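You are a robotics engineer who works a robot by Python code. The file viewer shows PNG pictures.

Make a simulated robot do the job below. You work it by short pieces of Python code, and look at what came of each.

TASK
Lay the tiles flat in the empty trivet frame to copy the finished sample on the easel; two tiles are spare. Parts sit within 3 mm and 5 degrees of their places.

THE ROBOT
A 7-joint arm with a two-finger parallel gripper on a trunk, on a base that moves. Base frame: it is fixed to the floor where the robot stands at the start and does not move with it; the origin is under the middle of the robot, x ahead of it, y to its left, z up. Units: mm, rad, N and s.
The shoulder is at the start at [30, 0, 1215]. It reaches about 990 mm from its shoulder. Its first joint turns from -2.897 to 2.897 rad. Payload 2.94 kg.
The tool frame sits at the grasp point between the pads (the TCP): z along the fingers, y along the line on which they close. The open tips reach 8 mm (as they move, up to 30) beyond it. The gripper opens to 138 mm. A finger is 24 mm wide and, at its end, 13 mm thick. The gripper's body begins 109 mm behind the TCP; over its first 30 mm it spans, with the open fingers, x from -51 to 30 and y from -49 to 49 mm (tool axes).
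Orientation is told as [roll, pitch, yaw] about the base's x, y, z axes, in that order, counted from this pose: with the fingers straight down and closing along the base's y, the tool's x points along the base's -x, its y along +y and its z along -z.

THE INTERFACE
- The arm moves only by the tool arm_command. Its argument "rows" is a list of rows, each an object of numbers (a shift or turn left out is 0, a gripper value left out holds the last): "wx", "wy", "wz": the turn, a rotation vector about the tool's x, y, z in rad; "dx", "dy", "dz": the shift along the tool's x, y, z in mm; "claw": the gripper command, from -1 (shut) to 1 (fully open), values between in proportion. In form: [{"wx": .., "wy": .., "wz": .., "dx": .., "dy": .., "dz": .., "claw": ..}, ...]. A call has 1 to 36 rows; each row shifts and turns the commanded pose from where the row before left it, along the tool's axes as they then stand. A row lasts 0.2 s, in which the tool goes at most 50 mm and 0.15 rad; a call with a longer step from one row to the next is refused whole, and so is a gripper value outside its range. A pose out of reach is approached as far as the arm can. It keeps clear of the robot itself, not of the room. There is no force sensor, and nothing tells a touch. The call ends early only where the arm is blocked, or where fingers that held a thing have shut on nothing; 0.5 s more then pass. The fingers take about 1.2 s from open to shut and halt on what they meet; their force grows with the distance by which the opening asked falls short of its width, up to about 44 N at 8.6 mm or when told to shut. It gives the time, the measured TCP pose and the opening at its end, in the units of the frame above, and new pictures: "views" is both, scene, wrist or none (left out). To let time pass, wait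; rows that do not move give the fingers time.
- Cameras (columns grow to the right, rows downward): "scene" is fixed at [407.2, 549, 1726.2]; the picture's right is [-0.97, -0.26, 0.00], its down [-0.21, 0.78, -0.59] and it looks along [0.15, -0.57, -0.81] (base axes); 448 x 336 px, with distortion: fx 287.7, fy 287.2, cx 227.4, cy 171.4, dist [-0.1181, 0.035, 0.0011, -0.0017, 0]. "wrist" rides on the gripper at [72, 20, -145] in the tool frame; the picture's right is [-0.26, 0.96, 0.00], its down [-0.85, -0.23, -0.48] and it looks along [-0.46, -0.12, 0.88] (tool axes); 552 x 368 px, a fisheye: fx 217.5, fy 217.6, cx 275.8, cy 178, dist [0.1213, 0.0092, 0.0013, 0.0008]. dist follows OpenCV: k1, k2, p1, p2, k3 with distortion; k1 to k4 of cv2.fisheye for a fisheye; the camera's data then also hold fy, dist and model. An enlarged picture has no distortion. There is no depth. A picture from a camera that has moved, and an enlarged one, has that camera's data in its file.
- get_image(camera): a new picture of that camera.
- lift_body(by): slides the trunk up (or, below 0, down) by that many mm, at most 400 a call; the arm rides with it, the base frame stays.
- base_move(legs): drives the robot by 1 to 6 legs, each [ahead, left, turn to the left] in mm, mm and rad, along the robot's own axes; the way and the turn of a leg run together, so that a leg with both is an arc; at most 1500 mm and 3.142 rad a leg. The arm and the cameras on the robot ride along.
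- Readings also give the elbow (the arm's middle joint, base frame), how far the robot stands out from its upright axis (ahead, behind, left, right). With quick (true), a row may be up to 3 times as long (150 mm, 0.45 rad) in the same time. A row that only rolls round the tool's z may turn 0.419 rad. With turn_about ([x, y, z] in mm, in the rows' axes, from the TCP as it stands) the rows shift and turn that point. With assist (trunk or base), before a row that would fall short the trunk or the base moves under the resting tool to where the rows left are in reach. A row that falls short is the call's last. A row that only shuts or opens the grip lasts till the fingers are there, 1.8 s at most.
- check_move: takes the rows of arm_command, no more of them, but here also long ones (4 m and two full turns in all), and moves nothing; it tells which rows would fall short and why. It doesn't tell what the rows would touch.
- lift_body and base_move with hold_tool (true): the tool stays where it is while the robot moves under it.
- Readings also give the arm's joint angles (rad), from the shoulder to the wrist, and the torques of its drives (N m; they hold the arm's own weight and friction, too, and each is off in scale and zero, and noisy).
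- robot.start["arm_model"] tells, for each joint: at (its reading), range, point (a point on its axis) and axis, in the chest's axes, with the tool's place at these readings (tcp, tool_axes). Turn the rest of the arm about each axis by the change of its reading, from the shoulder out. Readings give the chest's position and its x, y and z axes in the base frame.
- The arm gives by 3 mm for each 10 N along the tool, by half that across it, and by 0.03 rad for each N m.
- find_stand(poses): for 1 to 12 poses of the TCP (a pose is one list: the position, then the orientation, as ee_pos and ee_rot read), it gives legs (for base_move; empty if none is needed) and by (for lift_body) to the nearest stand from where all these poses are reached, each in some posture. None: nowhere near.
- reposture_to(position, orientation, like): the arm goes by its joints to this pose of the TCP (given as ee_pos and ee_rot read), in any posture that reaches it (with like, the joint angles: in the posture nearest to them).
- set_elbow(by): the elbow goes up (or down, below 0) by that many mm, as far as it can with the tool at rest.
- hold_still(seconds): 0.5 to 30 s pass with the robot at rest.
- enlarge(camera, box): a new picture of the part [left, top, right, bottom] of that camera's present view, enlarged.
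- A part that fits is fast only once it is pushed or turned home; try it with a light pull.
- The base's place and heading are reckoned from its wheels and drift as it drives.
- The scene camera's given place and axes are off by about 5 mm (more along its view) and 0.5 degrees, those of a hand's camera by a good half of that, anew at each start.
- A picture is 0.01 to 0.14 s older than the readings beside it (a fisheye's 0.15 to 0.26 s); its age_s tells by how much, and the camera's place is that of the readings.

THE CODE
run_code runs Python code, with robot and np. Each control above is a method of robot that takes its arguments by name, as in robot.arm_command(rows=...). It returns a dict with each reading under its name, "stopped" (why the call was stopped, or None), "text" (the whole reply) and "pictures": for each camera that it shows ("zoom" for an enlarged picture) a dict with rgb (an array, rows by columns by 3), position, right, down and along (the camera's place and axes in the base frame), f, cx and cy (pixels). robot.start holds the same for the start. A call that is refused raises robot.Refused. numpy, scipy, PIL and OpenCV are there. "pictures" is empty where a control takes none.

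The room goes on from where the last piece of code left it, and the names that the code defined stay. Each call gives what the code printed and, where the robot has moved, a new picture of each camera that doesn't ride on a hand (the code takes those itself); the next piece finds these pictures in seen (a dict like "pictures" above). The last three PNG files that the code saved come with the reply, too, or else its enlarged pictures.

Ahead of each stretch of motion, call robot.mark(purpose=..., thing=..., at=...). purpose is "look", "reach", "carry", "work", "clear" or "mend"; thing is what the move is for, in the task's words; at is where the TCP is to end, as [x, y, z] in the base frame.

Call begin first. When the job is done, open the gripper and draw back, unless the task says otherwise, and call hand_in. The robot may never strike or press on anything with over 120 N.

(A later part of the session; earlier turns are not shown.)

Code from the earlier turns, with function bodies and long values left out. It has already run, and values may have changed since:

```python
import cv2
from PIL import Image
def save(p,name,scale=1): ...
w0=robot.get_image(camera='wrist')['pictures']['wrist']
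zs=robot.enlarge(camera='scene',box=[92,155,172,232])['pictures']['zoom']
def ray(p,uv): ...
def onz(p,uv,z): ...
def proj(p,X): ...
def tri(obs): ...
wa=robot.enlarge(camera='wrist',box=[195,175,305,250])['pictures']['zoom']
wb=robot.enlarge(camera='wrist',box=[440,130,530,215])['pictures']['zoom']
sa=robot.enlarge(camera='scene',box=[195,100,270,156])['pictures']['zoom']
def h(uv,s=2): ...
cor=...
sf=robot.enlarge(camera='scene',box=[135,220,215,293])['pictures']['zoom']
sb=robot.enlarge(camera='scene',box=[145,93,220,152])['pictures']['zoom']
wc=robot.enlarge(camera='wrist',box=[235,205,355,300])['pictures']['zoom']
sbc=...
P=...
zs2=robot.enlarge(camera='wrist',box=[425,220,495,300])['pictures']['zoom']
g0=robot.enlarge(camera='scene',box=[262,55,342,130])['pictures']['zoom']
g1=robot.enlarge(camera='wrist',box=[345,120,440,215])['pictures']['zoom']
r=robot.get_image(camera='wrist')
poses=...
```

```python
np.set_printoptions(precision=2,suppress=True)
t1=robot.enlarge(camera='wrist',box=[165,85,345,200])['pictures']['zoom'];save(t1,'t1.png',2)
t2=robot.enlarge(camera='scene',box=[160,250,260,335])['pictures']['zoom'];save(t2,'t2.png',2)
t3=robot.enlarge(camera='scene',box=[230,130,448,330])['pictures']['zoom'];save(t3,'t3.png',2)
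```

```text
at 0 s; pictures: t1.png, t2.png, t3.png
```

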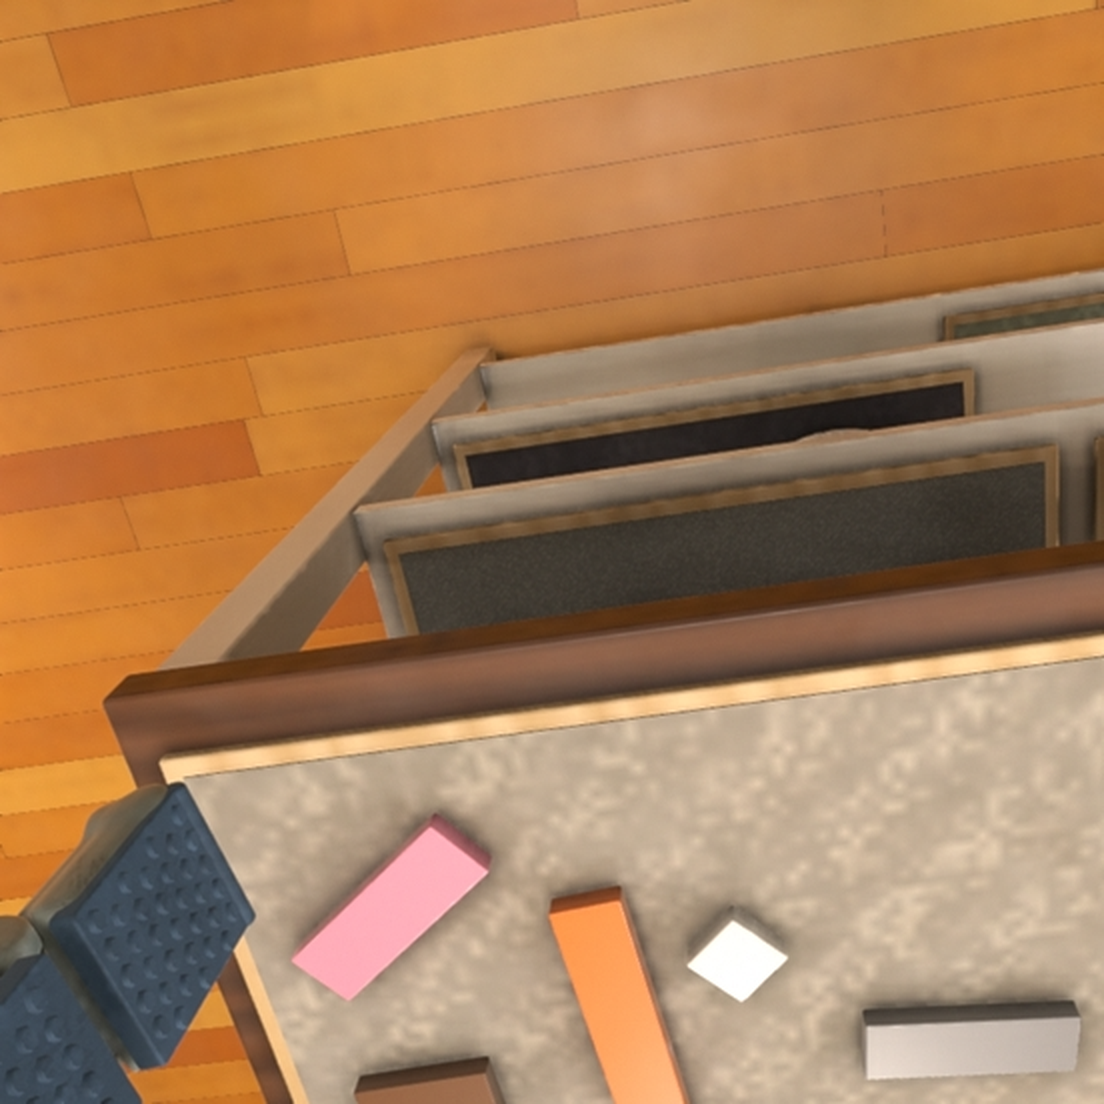

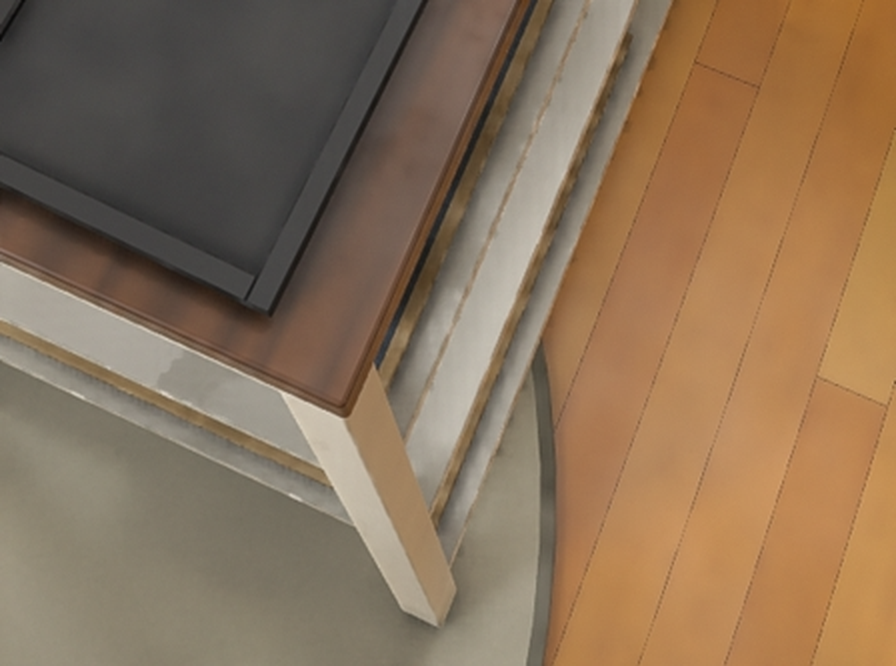

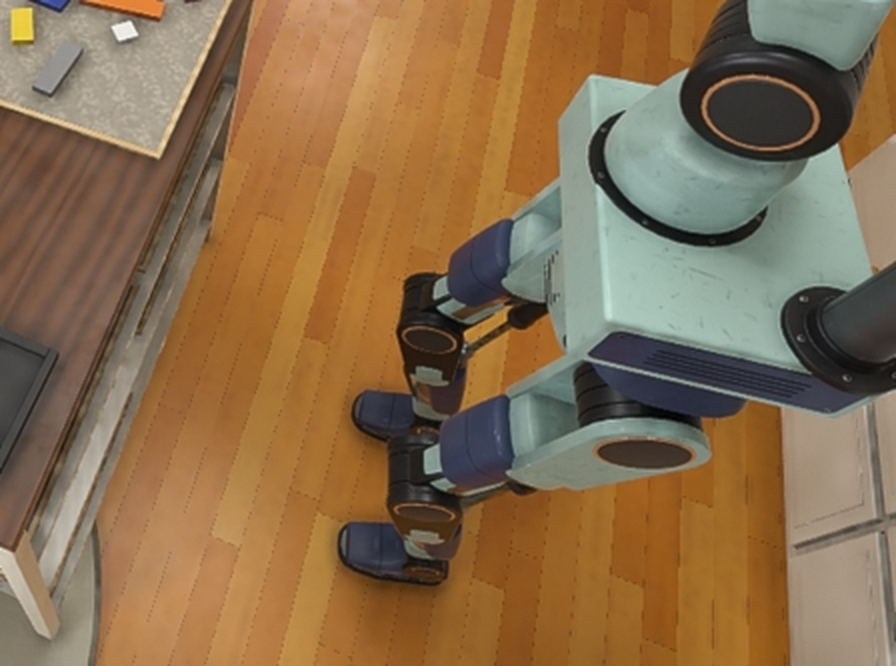

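```python
from scipy.spatial.transform import Rotation as Rot
from scipy.optimize import least_squares
R0=np.diag([-1.,1,-1])
def Rtool(rpy): return Rot.from_euler('xyz',rpy).as_matrix()@R0
def camR(p): 
    M=np.c_[p['right'],p['down'],p['along']];U,_,V=np.linalg.svd(M);return U@V
def corr(p,c):
    # c: shift (cam axes), rotation (cam axes)
    R=camR(p);q=dict(p);q['position']=np.array(p['position'])+R@c[:3]
    R=R@Rot.from_rotvec(c[3:]).as_matrix();q['right'],q['down'],q['along']=R.T
    return q
def rect(x,y,a,L,W,z):
    c,s=np.cos(a),np.sin(a)
    return np.array([[x+c*i*L/2-s*j*W/2,y+s*i*L/2+c*j*W/2,z] for i,j in[(1,1),(-1,1),(-1,-1),(1,-1)]])
NL=dict(red=1,white=1,yellow=2,teal=2,brown=2,blue=3,pink=3,grey=3,orange=4,green=4,purple=5)
obs=[]  # (cam,pic,obj,level,uv)
for k,v in cor.items():
    for a,b in v: obs+= [('w',wa,k,'t',h(a)),('s',sa,k,'t',h(b))]
for k,v in sbc.items():
    for a in v: obs.append(('s',sb,k,'t',h(a)))
for k,v in {'blue':[(369,421),(467,420),(470,625),(379,626)],'yellow':[(529,505),(695,426),(742,479),(579,558)],'purple':[(484,695),(939,613),(948,670),(504,749)],'green':[(89,649),(178,646)],'teal':[(326,739),(410,732)],'grey':[(633,247),(953,232),(946,312),(634,326)]}.items():
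    for a in v: obs.append(('w',wc,k,'t',h(a)))
for a in [(248,743),(471,707),(499,792),(283,826)]: obs.append(('w',wa,'brown','t',h(a)))
for a in [(425,86),(494,100),(446,201),(376,186)]: obs.append(('s',sa,'brown','t',h(a)))
for a in [(214,477),(281,505),(85,651)]: obs.append(('s',sa,'grey','t',h(a)))
for k,v in {'blue':[(370,397),(464,394)],'purple':[(482,667),(930,586)],'green':[(92,621),(179,618)],'teal':[(326,711),(410,704)],'grey':[(629,223),(943,209)],'yellow':[(527,480),(689,398)]}.items():
    for a in v: obs.append(('w',wc,k,'b',h(a)))
for a in [(554,32),(1149,286),(819,951),(178,643)]: obs.append(('s',sf,'F','o',h(a,3)))
for a in [(569,85),(1093,305),(795,893),(237,622)]: obs.append(('s',sf,'F','i',h(a,3)))
for a in [(311,361),(920,296),(632,766)]: obs.append(('w',wb,'F','o',h(a)))
for a in [(329,390),(862,333),(609,742)]: obs.append(('w',wb,'F','i',h(a)))
for a in [(272,346),(866,285)]: obs.append(('w',wb,'F','b',h(a)))
names=list(NL)
T0={}
for k in names:
    P=np.array([onz(o[1],o[4],853)[0] for o in obs if o[2]==k and o[3]=='t' and o[0]==('w' if k=='grey' else 's')])
    e=[P[1]-P[0],P[2]-P[1]];e=max(e,key=np.linalg.norm)
    T0[k]=[*P.mean(0)[:2],(np.arctan2(e[1],e[0])+np.pi/2)%np.pi-np.pi/2]
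x0=np.r_[np.zeros(12),853,12,30,1.5,650,286,-0.15,846,150,170,12,np.array([T0[k] for k in names]).ravel()]
def model(x,o):
    zt,th,pit,gap,fx,fy,fa,fz,fi,fo,fh=x[12:23]
    if o[2]=='F':
        s={'o':fo,'i':fi,'b':fo}[o[3]];return rect(fx,fy,fa,s,s,fz-(fh if o[3]=='b' else 0))
    t=x[23:].reshape(-1,3)[names.index(o[2])]
    return rect(*t,NL[o[2]]*pit-gap,pit-gap,zt-(th if o[3]=='b' else 0))
idx=[int(np.argmin(np.linalg.norm(proj(o[1],model(x0,o))-o[4],axis=1))) for o in obs]
def res(x):
    r=[]
    for o,i in zip(obs,idx):
        p=corr(o[1],x[:6] if o[0]=='s' else x[6:12])
        r+=list((proj(p,model(x,o)[i])[0]-o[4])/0.5)
    r+=list(x[:3]/[4,4,7])+list(x[3:6]/0.007)+list(x[6:9]/[2,2,3.5])+list(x[9:12]/0.004)
    return np.array(r)
sol=least_squares(res,x0,x_scale='jac',loss='soft_l1');x=sol.x
sd=np.sqrt(np.diag(np.linalg.inv(sol.jac.T@sol.jac)))
np.set_printoptions(precision=4,suppress=True)
print(np.std(sol.fun));print(x[:6],sd[:6]);print(x[6:12],sd[6:12]);print(x[12:23],sd[12:23])
TL={k:x[23:].reshape(-1,3)[i] for i,k in enumerate(names)}
for k in TL: print(k,TL[k])
CS,CW=x[:6].copy(),x[6:12].copy()
print('table nr',tri([(corr(g0,CS),h((347,812),3)),(corr(t1,CW),h((103,703)))]))
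print('table nl',tri([(corr(t2,CS),h((343,411))),(corr(wb,CW),h((983,135)))]))
print('leg',onz(corr(t2,CS),h((441,627)),0),onz(corr(t1,CW),h((474,346)),0))
print('toes',onz(corr(t3,CS),h([(351,412),(338,545)]),10))
print('mat',tri([(corr(g0,CS),h((272,805),3)),(corr(t1,CW),h((160,762)))]))
```

```text
0.974013625425013
[-0.0559 -3.017  -2.4893 -0.0083 -0.0025 -0.0029] [3.1314 3.5789 6.7342 0.0021 0.0023 0.0029]
[ 0.3198 -0.4279  1.1374  0.0027 -0.0047 -0.0009] [2.0123 1.9493 3.3554 0.0015 0.0023 0.003 ]
[841.3574  10.3813  29.9069   1.49   653.1615 289.7259  -0.1475 837.1154
 150.8387 171.448   12.2518] [4.8578 0.1905 0.2525 0.1271 3.4719 4.1719 0.0036 4.8749 1.2855 1.4309
 0.3041]
red [ 898.199  -134.6855   -0.6672]
white [ 603.504  -243.0205   -0.945 ]
yellow [ 742.8158 -218.1477   -1.2192]
teal [ 858.7898 -329.7173   -0.1285]
brown [ 644.3819 -391.383     1.5057]
blue [ 740.2002 -284.4225   -0.23  ]
pink [ 546.6625 -370.742    -1.0524]
grey [ 672.5487 -159.4999    1.3666]
orange [ 621.4314 -296.6878   -0.0325]
green [ 826.4208 -399.9663   -0.208 ]
purple [ 833.9196 -210.0755   -1.5678]
table nr (array([ 439.0952, -448.2887,  819.765 ]), [0.43, 0.43])
table nl (array([543.1419, 411.3029, 818.0267]), [0.25, 0.25])
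leg [[549.8599 405.5159   0.    ]] [[ 441.4968 -439.3579    0.    ]]
toes [[ 100.4686 -121.7333   10.    ]
 [  96.8834  127.988    10.    ]]
mat (array([ 464.818, -433.862,  829.104]), [0.27, 0.27])
at 0 s; pictures: none, as the robot has not moved
```

```python
def rowto(p0,Ra,p1,Rb,claw=None):
    d=Ra.T@(np.array(p1)-np.array(p0));w=Rot.from_matrix(Ra.T@Rb).as_rotvec()
    r=dict(dx=float(d[0]),dy=float(d[1]),dz=float(d[2]),wx=float(w[0]),wy=float(w[1]),wz=float(w[2]))
    if claw is not None: r['claw']=float(claw)
    return r
p0=np.array(robot.start['ee_pos']);Ra=Rtool(robot.start['ee_rot'])
for rr in [660,675,685,692,700,706]:
    for yaw in [-0.55,1.0]:
        c=robot.check_move(rows=[rowto(p0,Ra,[30+rr,0,866],Rtool([0,0,yaw]))]);print(rr,yaw,c['text'])
```

```text
660 -0.55 every row is in reach
660 1.0 every row is in reach
675 -0.55 every row is in reach
675 1.0 every row is in reach
685 -0.55 every row is in reach
685 1.0 every row is in reach
692 -0.55 every row is in reach
692 1.0 every row is in reach
700 -0.55 every row is in reach
700 1.0 every row is in reach
706 -0.55 every row is in reach
706 1.0 every row is in reach
at 0 s; pictures: scene
```

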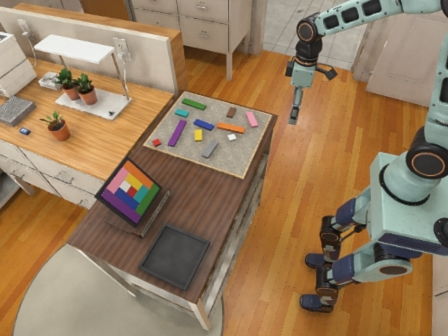

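```python
robot.mark(purpose='reach',thing='purple tile',at=[834,-210,868])
r=robot.base_move(legs=[[181,-103,-0.12]]);print(r['text'])
last=r
w1=robot.get_image(camera='wrist')['pictures']['wrist'];save(w1,'w1.png',2)
```

```text
clock: 1.9
ee_pos: [527.2, -359.8, 1095.7]
ee_rot: [0.0, 0.0, -0.121]
width: 137.8
joint angles: [0.389, 0.22, -0.15, 2.026, 0.042, 0.899, -0.562]
joint torques: [-0.27, -10.52, -0.34, -5.74, -0.04, -0.08, 0.01]
elbow: [295.1, -177.2, 1557.9]
trunk travel left (down, up): [-435.0, 18.0]
robot x, y, heading: [169.1, -112.9, -0.122]
stands out: [434.0, 283.0, 283.0, 296.0]
chest position: [172.0, -111.7, 1215.2]
chest axes: [[0.9926, -0.1215, -0.0003], [0.1215, 0.9926, 0.0001], [0.0003, -0.0001, 1.0]]
at 2 s; pictures: scene, w1.png
```

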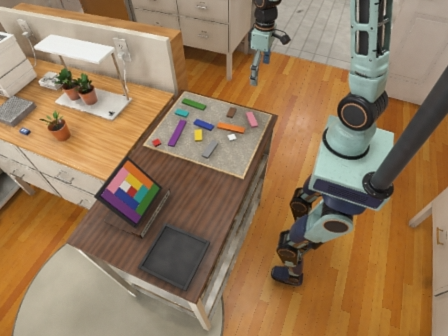

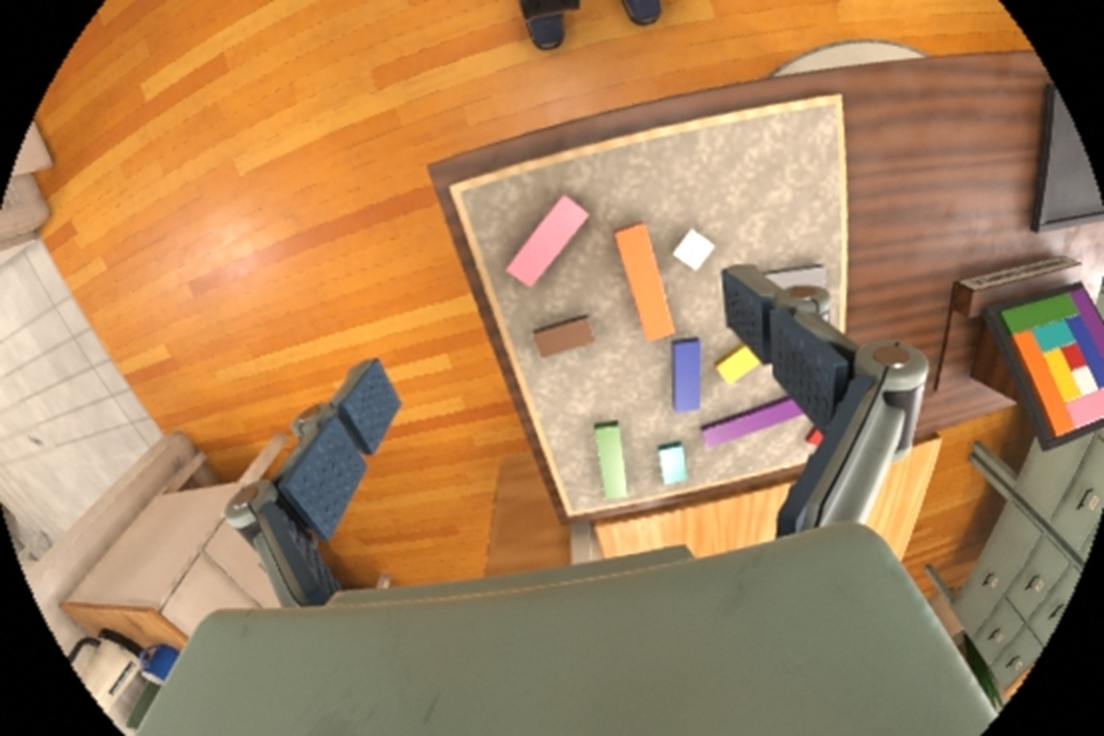

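```python
print({k:v for k,v in w1.items() if k!='rgb'})
for rr,w in((robot.start,w0),(last,w1)):
    Rt=Rtool(rr['ee_rot']);print(Rt.T@(w['position']-np.array(rr['ee_pos'])));print(Rt.T@camR(w))
v1a=robot.enlarge(camera='wrist',box=[248,90,362,185])['pictures']['zoom'];save(v1a,'a.png',2)
v1b=robot.enlarge(camera='wrist',box=[290,160,410,255])['pictures']['zoom'];save(v1b,'b.png',2)
v1c=robot.enlarge(camera='wrist',box=[460,120,551,230])['pictures']['zoom'];save(v1c,'c.png',2)
gL0=robot.enlarge(camera='wrist',box=[135,155,227,247])['pictures']['zoom']
gR0=robot.enlarge(camera='wrist',box=[330,110,422,202])['pictures']['zoom']
```

```text
{'position': array([ 457.5, -331.6, 1241.4]), 'right': array([0.3766, 0.9264, 0.0013]), 'down': array([ 0.8144, -0.3318,  0.4761]), 'along': array([ 0.4415, -0.1783, -0.8793]), 'f': 217.5, 'cx': 275.8, 'cy': 178.0, 'fy': 217.6, 'dist': array([0.1213, 0.0092, 0.0013, 0.0008]), 'model': 'fisheye', 'age_s': 0.224}
[  71.7768   20.5841 -143.9925]
[[-0.2616 -0.8497 -0.4578]
 [ 0.9652 -0.2305 -0.1237]
 [-0.0004 -0.4742  0.8804]]
[  72.5943   19.5807 -145.7   ]
[[-0.2621 -0.8485 -0.4598]
 [ 0.9651 -0.231  -0.1237]
 [-0.0013 -0.4761  0.8794]]
at 2 s; pictures: a.png, b.png, c.png
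```

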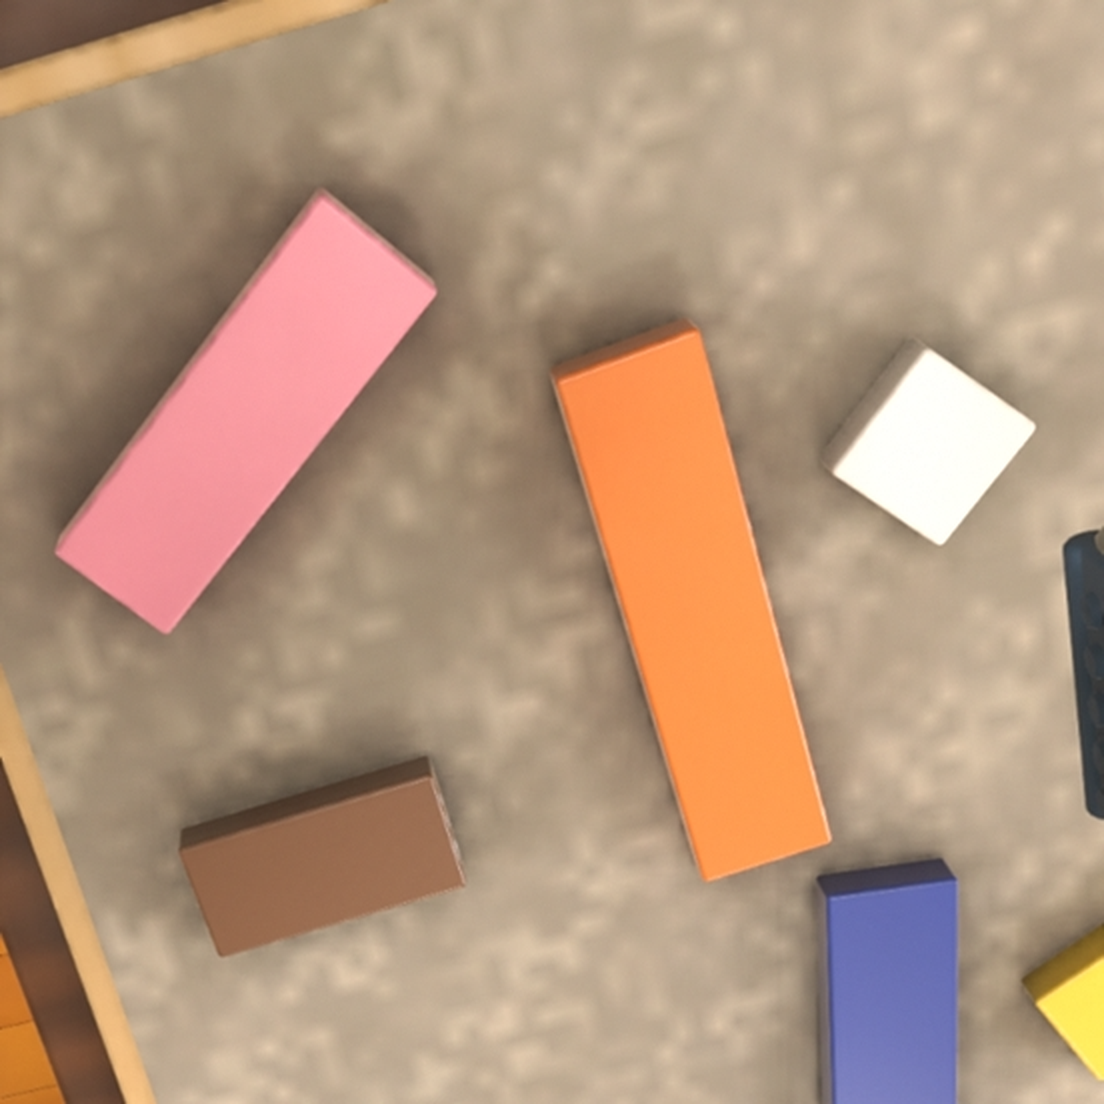

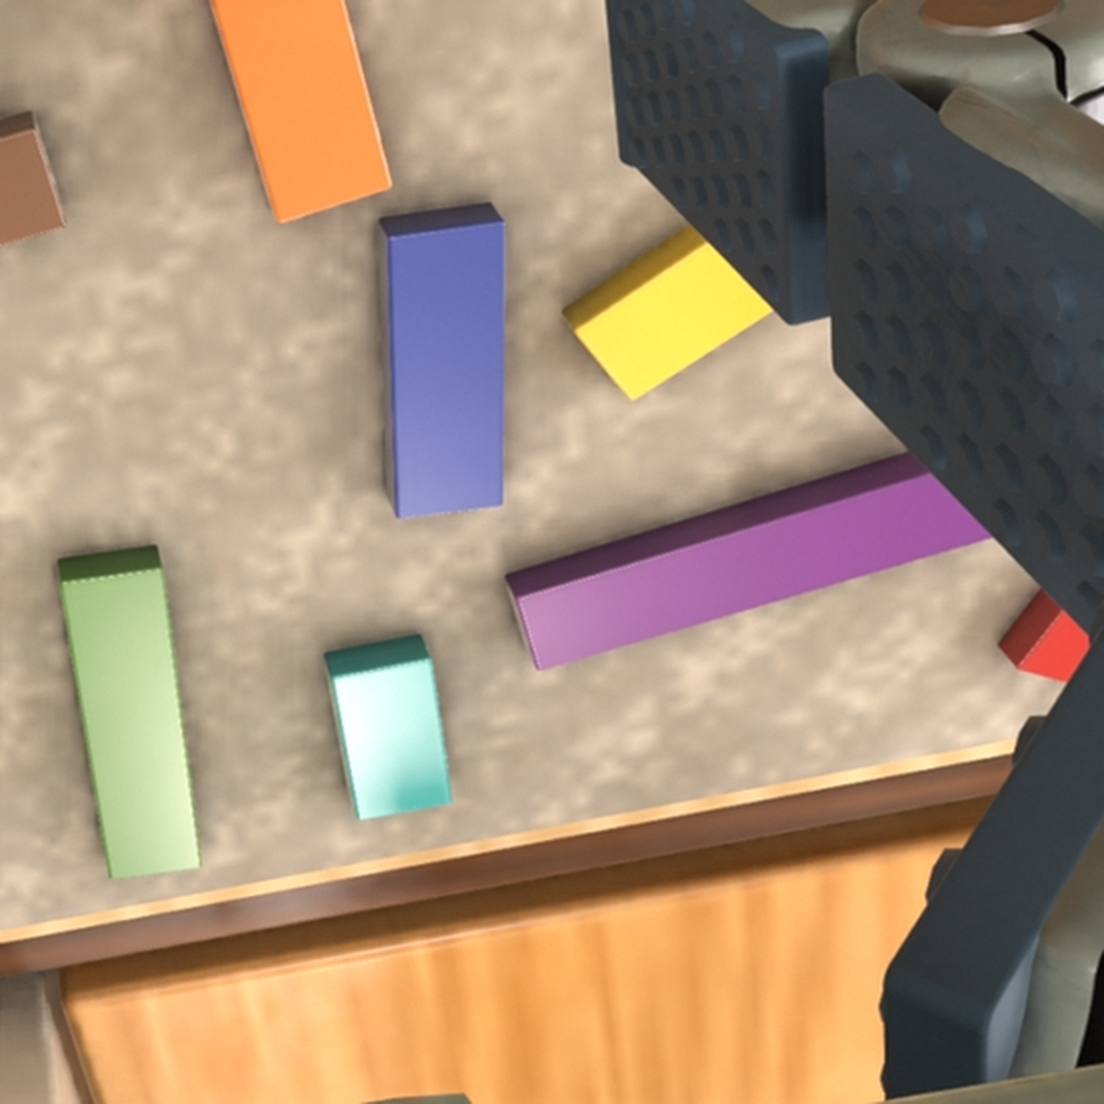

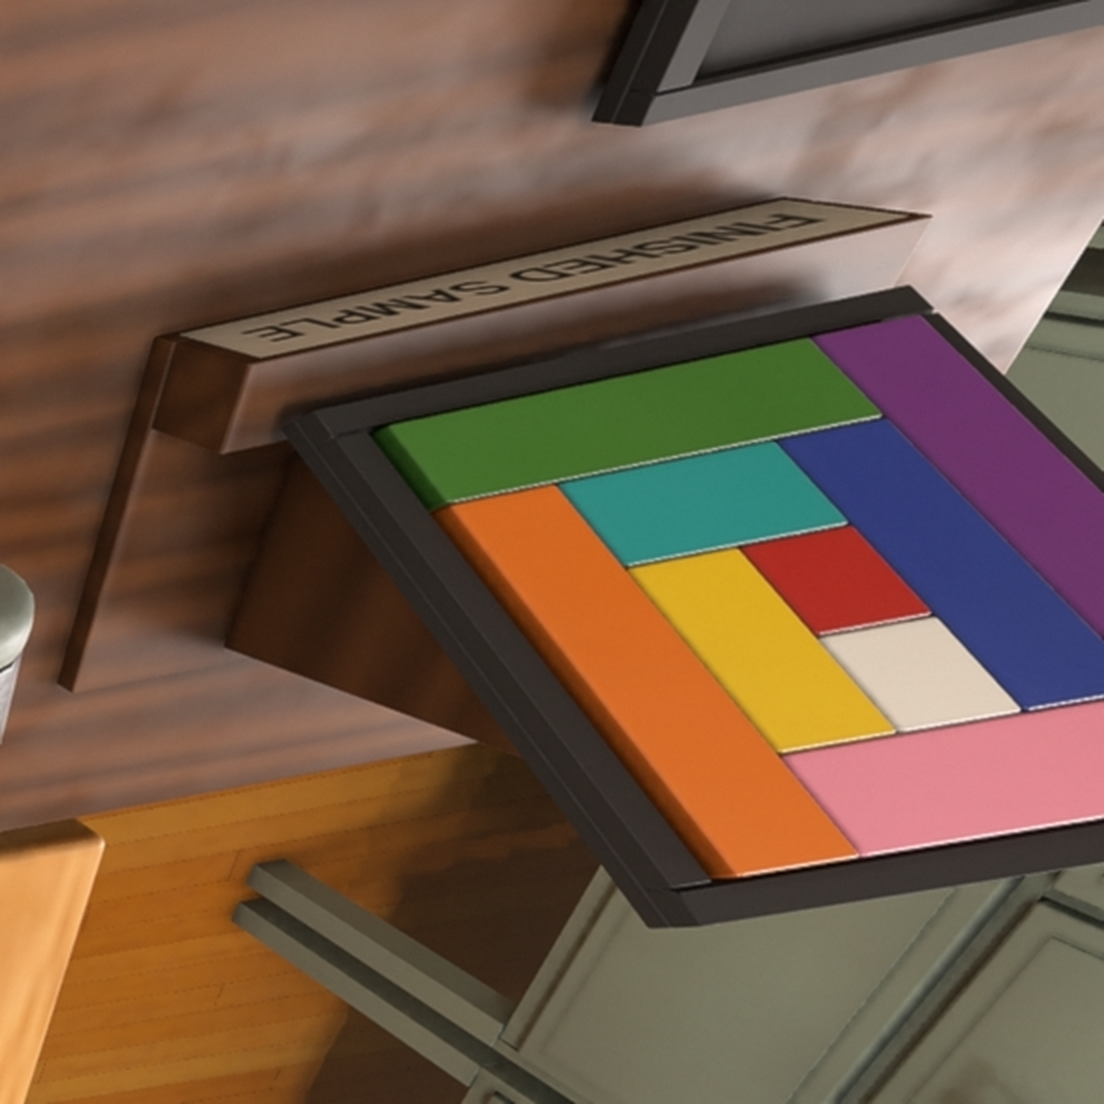

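```python
from scipy.ndimage import map_coordinates, gaussian_filter1d
for nm,a,b in [('top right',(413,9),(695,925)),('bottom right',(718,279),(315,411)),('ledge right',(775,285),(249,363))]:
    print(nm,tri([(corr(zs,CS),h(a)),(corr(v1c,CW),h(b))]))
print('top left',tri([(corr(zs,CS),h((135,363))),(corr(zs2,CW),h((918,873)))]),'ledge left',tri([(corr(sf,CS),h((212,208),3)),(corr(zs2,CW),h((612,91)))]))
def Rz(a): return np.array([[np.cos(a),-np.sin(a),0],[np.sin(a),np.cos(a),0],[0,0,1]])
# box edges: (axis along, n1, n2); box origin = centre of the top face
EDG=[]
for ax in range(3):
    o=[i for i in range(3) if i!=ax]
    for s1 in(1,-1):
        for s2 in(1,-1):
            EDG.append((np.eye(3)[ax],s1*np.eye(3)[o[0]],s2*np.eye(3)[o[1]]))
EA=np.array([e[0] for e in EDG]);EN1=np.array([e[1] for e in EDG]);EN2=np.array([e[2] for e in EDG])
RB=0.7
def lab(p):
    if 'lab' not in p: p['lab']=cv2.cvtColor(p['rgb'].astype(np.float32)/255,cv2.COLOR_RGB2Lab)
    return p['lab']
def find_edge(p,uv,t,S,thr=1.5,wl=1.0):
    # uv Nx2 predicted, t tangent; returns refined uv, ok
    im=lab(p);n=np.array([-t[1],t[0]]);s=np.arange(-S-2,S+2.01,0.25);al=np.arange(-2,2.1,1)
    G=uv[:,None,None,:]+s[None,:,None,None]*n+al[None,None,:,None]*t
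    prof=np.stack([map_coordinates(im[...,c],[G[...,1],G[...,0]],order=1,mode='nearest').mean(2) for c in range(3)],-1)*[wl,1,1]
    g=np.linalg.norm(gaussian_filter1d(prof,2.5,axis=1,order=1)*4,axis=2)[:,7:-7];s=s[7:-7]
    i=np.argmax(g*(1-0.25*(s/S)**2),1);ok=(i>0)&(i<len(s)-1);i=np.clip(i,1,len(s)-2);k=np.arange(len(i))
    for _ in range(3):
        i=np.clip(i+(g[k,i+1]>g[k,i]).astype(int)-(g[k,i-1]>g[k,i]).astype(int),1,len(s)-2)
    a,b,c=g[k,i-1],g[k,i],g[k,i+1];ok&=(b>=a)&(b>=c)&(b>thr)
    d=s[i]+0.25*np.clip(0.5*(a-c)/(a-2*b+c-1e-9),-1,1)
    H,W=im.shape[:2];ok&=(uv[:,0]>S+3)&(uv[:,0]<W-S-4)&(uv[:,1]>S+3)&(uv[:,1]<H-S-4)
    return uv+d[:,None]*n,ok
def measure(p,c,R,dim,S=4,step=2.0,occ=None,top_only=False):
    o=R.T@(p['position']-c);dim=np.array(dim,float);cen=np.array([0,0,-dim[2]/2]);out=[]
    for e,(a,n1,n2) in enumerate(EDG):
        if a[2]: continue
        if top_only and n2[2]<0: continue
        m=cen+(n1+n2)*dim/2;v1=(o-m)@n1>0;v2=(o-m)@n2>0
        if not(v1 or v2): continue
        sil=v1!=v2
        hl=a@dim/2-2.5;ts=np.linspace(-hl,hl,max(3,int(2*hl/step)))
        X=(m-0.29*RB*(n1+n2)+ts[:,None]*a)@R.T+c
        if ((X-p['position'])@p['along']).min()<20: continue
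        uv=proj(p,X);t=uv[-1]-uv[0];t/=np.linalg.norm(t)
        Se=S
        if v1: # side face visible: its width in px
            wpx=abs((proj(p,X[len(X)//2]-R@n2*dim[2])[0]-uv[len(X)//2])@[-t[1],t[0]])
            if wpx<5: continue
            Se=min(S,wpx/2)
        q,ok=find_edge(p,uv,t,Se)
        if occ is not None: ok&=~occ(p,X)
        out+=[(e,sil,*u) for u in q[ok]]
    return np.array(out).reshape(-1,4)
def eres(p,M,c,R,dim):
    # signed outward distance (mm) of each measured ray from its model edge
    if len(M)==0: return np.zeros(0)
    e=M[:,0].astype(int);sil=M[:,1]>0;dim=np.array(dim,float)
    o=R.T@(p['position']-c);d=ray(p,M[:,2:])@R
    nn=EN1[e]+EN2[e];m=np.array([0,0,-dim[2]/2])+nn*(dim/2-np.where(sil,RB,0.29*RB)[:,None])
    N=np.cross(d,EA[e]);N/=np.linalg.norm(N,axis=1,keepdims=True)
    sg=np.sign((N*np.where(sil[:,None],nn,EN1[e])).sum(1))
    return ((o-m)*N).sum(1)*sg-sil*RB
def draw(p,boxes=(),pts=None,name='a.png',s=2):
    im=np.array(Image.fromarray(p['rgb'].astype(np.uint8)).resize((p['rgb'].shape[1]*s,p['rgb'].shape[0]*s),Image.LANCZOS))
    for P in boxes:
        uv=(proj(p,P)+.5)*s-.5
        cv2.polylines(im,[np.round(uv*16).astype(np.int32)],True,(0,255,255),1,cv2.LINE_AA,4)
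    if pts is not None:
        for u in (np.array(pts)+.5)*s-.5: cv2.circle(im,(int(u[0]*16),int(u[1]*16)),24,(255,0,0),-1,cv2.LINE_AA,4)
    Image.fromarray(im).save(name)
PIT,GAP,TH,ZT=29.9,1.5,10.2,841.4
def dims(k): return [NL[k]*PIT-GAP,PIT-GAP,TH]
for p,nm in((v1a,'a.png'),(v1b,'b.png')):
    draw(corr(p,CW),[rect(*TL[k],*dims(k)[:2],ZT) for k in names],name=nm)
```

```text
top right (array([883.5929,  65.4657, 995.5532]), [0.29, 0.29])
bottom right (array([774.3072,  80.0624, 865.4597]), [1.63, 1.63])
ledge right (array([755.4087,  69.4036, 852.897 ]), [1.14, 1.14])
top left (array([905.0307, 235.714 , 996.1932]), [0.82, 0.82]) ledge left (array([782.5996, 265.6216, 854.2995]), [0.22, 0.22])
at 2 s; pictures: a.png, b.png
```

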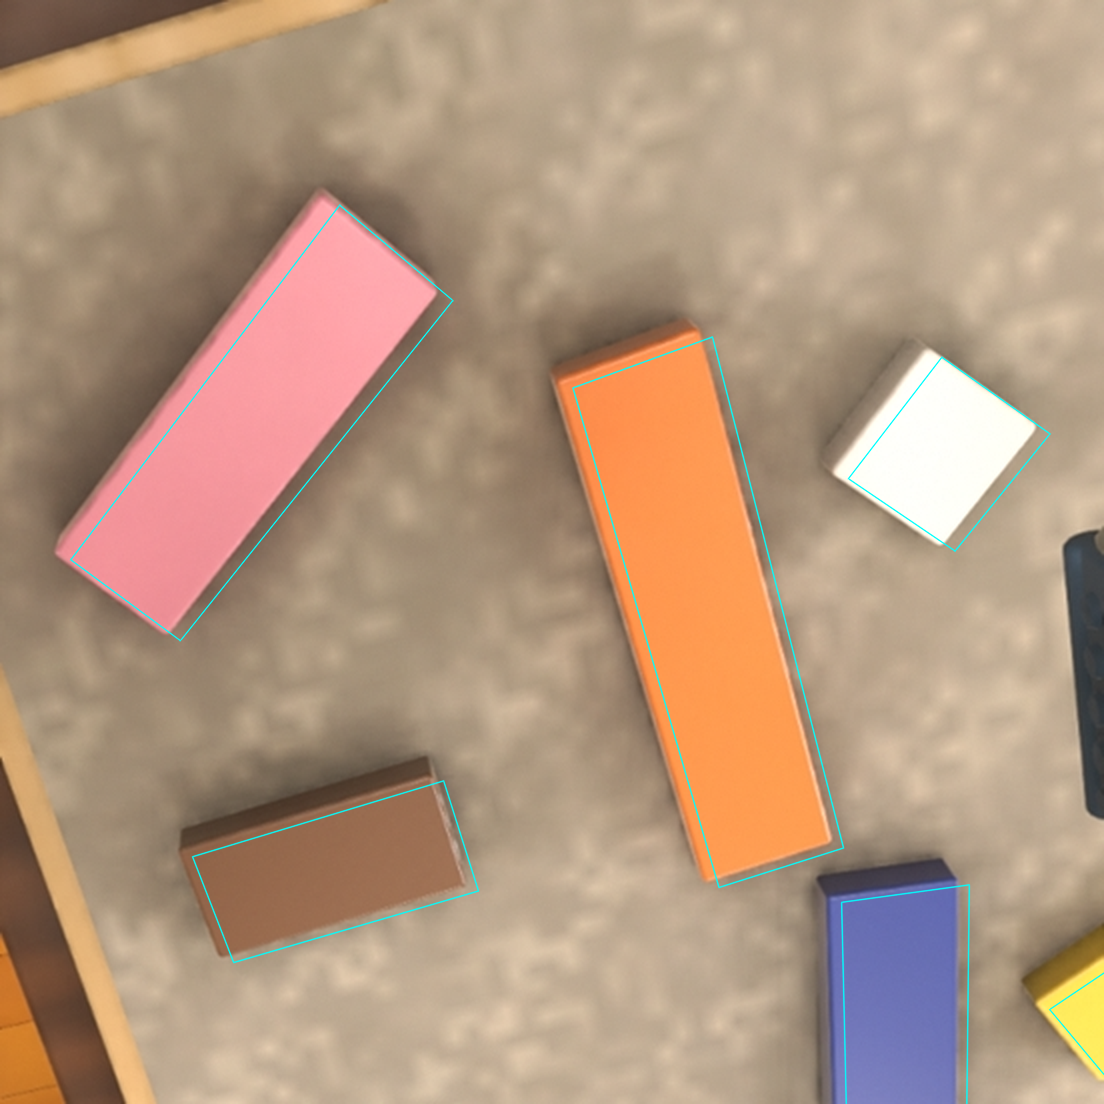

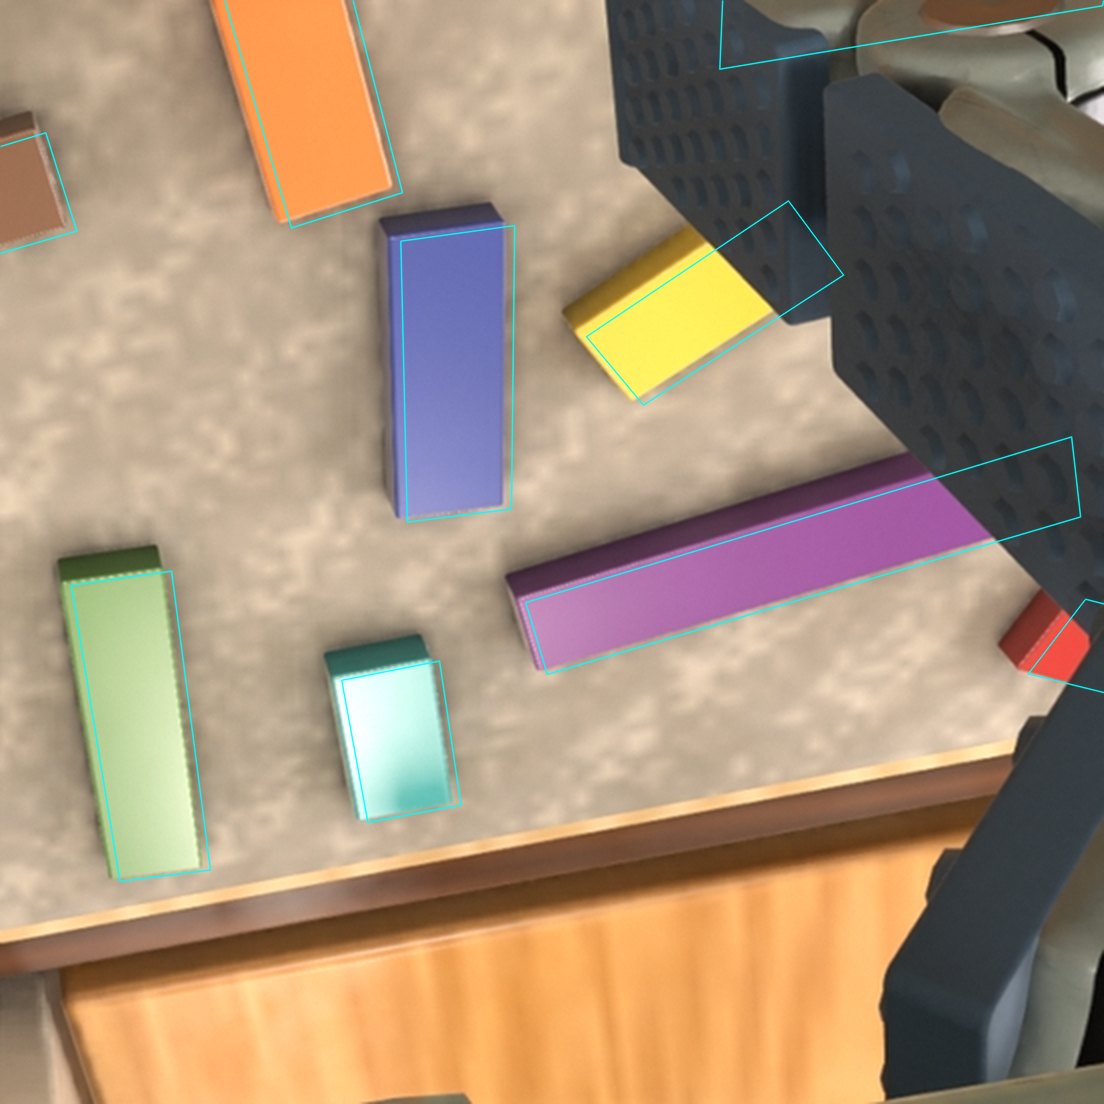

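```python
from scipy.interpolate import BSpline
CMD=dict(p=np.array([526.9,-360.0,1096.1]),R=Rtool([0,0,-0.1215]),w=138.0)
def claw(w): return float(np.clip(2*w/138-1,-1,1))
def plan(ctrl,R1,w1=None,vmax=42,wmax=0.13,turn=(0,1),grip=(0,1),nmin=2):
    # smooth curve from the commanded pose by control points, eased at both ends
    C=np.array([CMD['p']]+[np.array(c,float) for c in ctrl]);k=min(2,len(C)-1)
    t=np.r_[np.zeros(k),np.linspace(0,1,len(C)-k+1),np.ones(k)]
    P=BSpline(t,C,k)(np.linspace(0,1,600));s=np.r_[0,np.cumsum(np.linalg.norm(np.diff(P,axis=0),axis=1))]
    L=s[-1];s=s/L if L>1e-6 else np.linspace(0,1,600)
    rv=Rot.from_matrix(CMD['R'].T@R1).as_rotvec();w0=CMD['w'];w1=w0 if w1 is None else w1
    for n in range(nmin,37):
        v=np.minimum(1,np.minimum((np.arange(n)+1)/2.5,(n-np.arange(n))/3.0));f=np.cumsum(v)/v.sum()
        rows=[];p,R=CMD['p'],CMD['R'];pts=[]
        for a in f:
            q=np.array([np.interp(a,s,P[:,i]) for i in range(3)])
            Q=CMD['R']@Rot.from_rotvec(rv*np.clip((a-turn[0])/(turn[1]-turn[0]),0,1)).as_matrix()
            g=np.clip((a-grip[0])/(grip[1]-grip[0]),0,1)
            rows.append(rowto(p,R,q,Q,None if w1==w0 else claw(w1 if (1-g)*abs(w1-w0)<4 else w0+(w1-w0)*g)));p,R=q,Q;pts.append(q)
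        if all(np.linalg.norm([r['dx'],r['dy'],r['dz']])<=vmax and np.linalg.norm([r['wx'],r['wy'],r['wz']])<=wmax for r in rows): break
    else: raise ValueError('too long')
    return rows,dict(p=p,R=R,w=w1),np.array(pts)
AM=robot.start['arm_model']
def fk(r):
    T=np.eye(3);t=np.zeros(3)
    for q,q0,pt,ax in zip(r['joint angles'],AM['at'],AM['point'],AM['axis']):
        Q=Rot.from_rotvec(np.array(ax)/np.linalg.norm(ax)*(q-q0)).as_matrix();pt=np.array(pt)
        t=t+T@(pt-Q@pt);T=T@Q
    C=np.array(r['chest axes']).T
    return C@(T@AM['tcp']+t)+r['chest position'],C@T@np.array(AM['tool_axes']).T
def rpy(R): return Rot.from_matrix(R@R0).as_euler('xyz')
LOG=[]
def run(rows,end):
    global last
    r=robot.arm_command(rows=rows);last=r;CMD.update(end);LOG.append((dict(CMD),r))
    print('rows',len(rows),'stopped',r['stopped'],'t',r['clock'],'\n cmd',CMD['p'].round(2),rpy(CMD['R']),CMD['w'],'\n read',r['ee_pos'],r['ee_rot'],r['width'],'\n q',r['joint angles'],'tq',r['joint torques'],'chest',r['chest position'])
    if r['stopped']: print(r['text']);raise RuntimeError('stopped')
    return r
def go(ctrl,R1,w1=None,**k):
    rows,end,_=plan(ctrl,R1,w1,**k);return run(rows,end)
rows,end,pts=plan([[800,-228,1010],[832.5,-212.5,921]],Rtool([0,0,-1.568]),46,grip=(0.05,0.8))
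c=robot.check_move(rows=rows);print(c['text'])
if 'every row' in c['text']:
    robot.mark(purpose='reach',thing='purple tile',at=[832.5,-212.5,868])
    run(rows,end)
    w2=robot.get_image(camera='wrist')['pictures']['wrist'];save(w2,'a.png',2)
    print(w2['position']-CMD['R']@[72,20,-145],fk(last)[0],rpy(fk(last)[1]))
```

```text
every row is in reach
rows 13 stopped None t 4.9 
 cmd [ 832.5 -212.5  921. ] [ 0.     0.    -1.568] 46 
 read [833.5, -214.1, 921.6] [0.0, 0.003, -1.568] 45.9 
 q [-0.126, 1.077, -0.304, 1.115, 0.323, 0.995, 1.243] tq [-0.36, -20.08, -2.73, -5.43, 0.02, -0.2, -0.04] chest [172.3, -112.0, 1215.2]
[ 832.1014 -212.0556  921.2   ] [ 832.8113 -212.082   921.2381] [-0.0005  0.0028 -1.567 ]
at 5 s; pictures: scene, a.png
```

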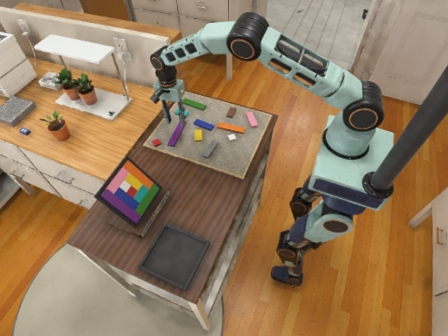

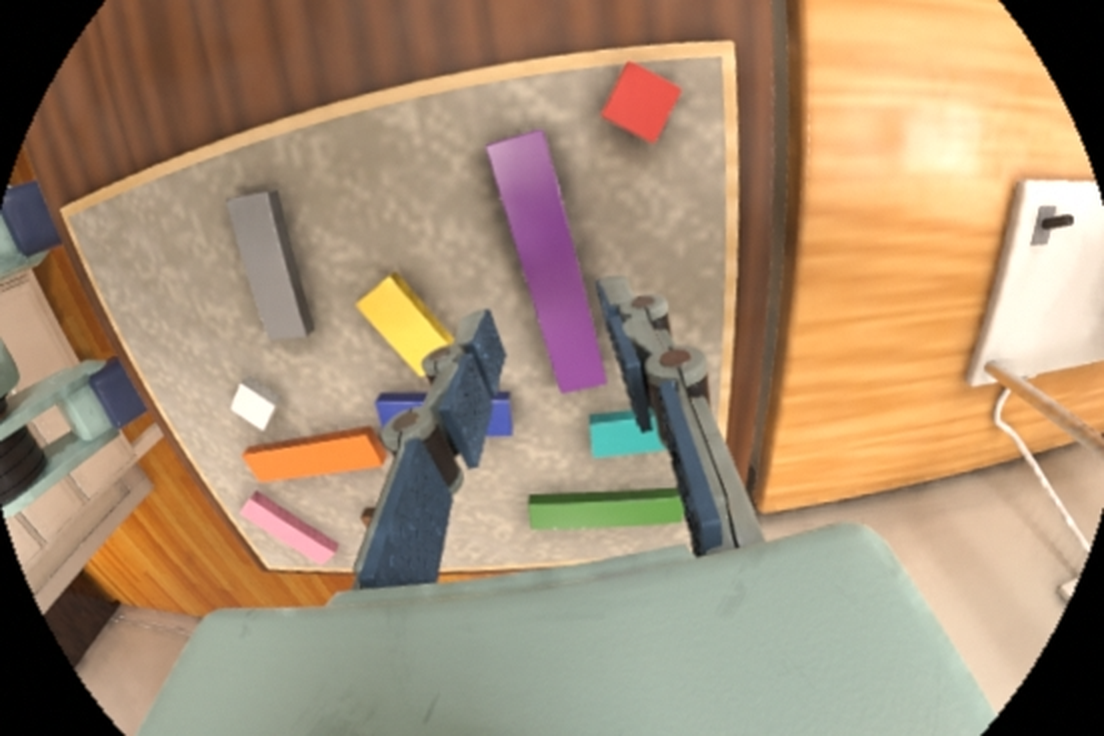

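```python
def wz(box): return robot.enlarge(camera='wrist',box=[int(b) for b in box])['pictures']['zoom']
def sz(box): return robot.enlarge(camera='scene',box=[int(b) for b in box])['pictures']['zoom']
r2=last
v2a=wz([215,55,355,200]);v2b=wz([270,20,360,90]);v2c=wz([105,90,235,200]);v2d=wz([105,180,205,290]);v2e=wz([255,190,350,275])
g2=wz([228,120,320,212]);s2=sz([140,85,215,150])
draw(corr(v2a,CW),[rect(*(TL[k]+[-1.5,-2.5,0]),*dims(k)[:2],ZT) for k in ['purple','red']],name='a.png')
save(g2,'b.png',2);save(s2,'c.png',3)
print(g2['f'],s2['f'])
```

```text
1273.2 1428.1
at 5 s; pictures: a.png, b.png, c.png
```

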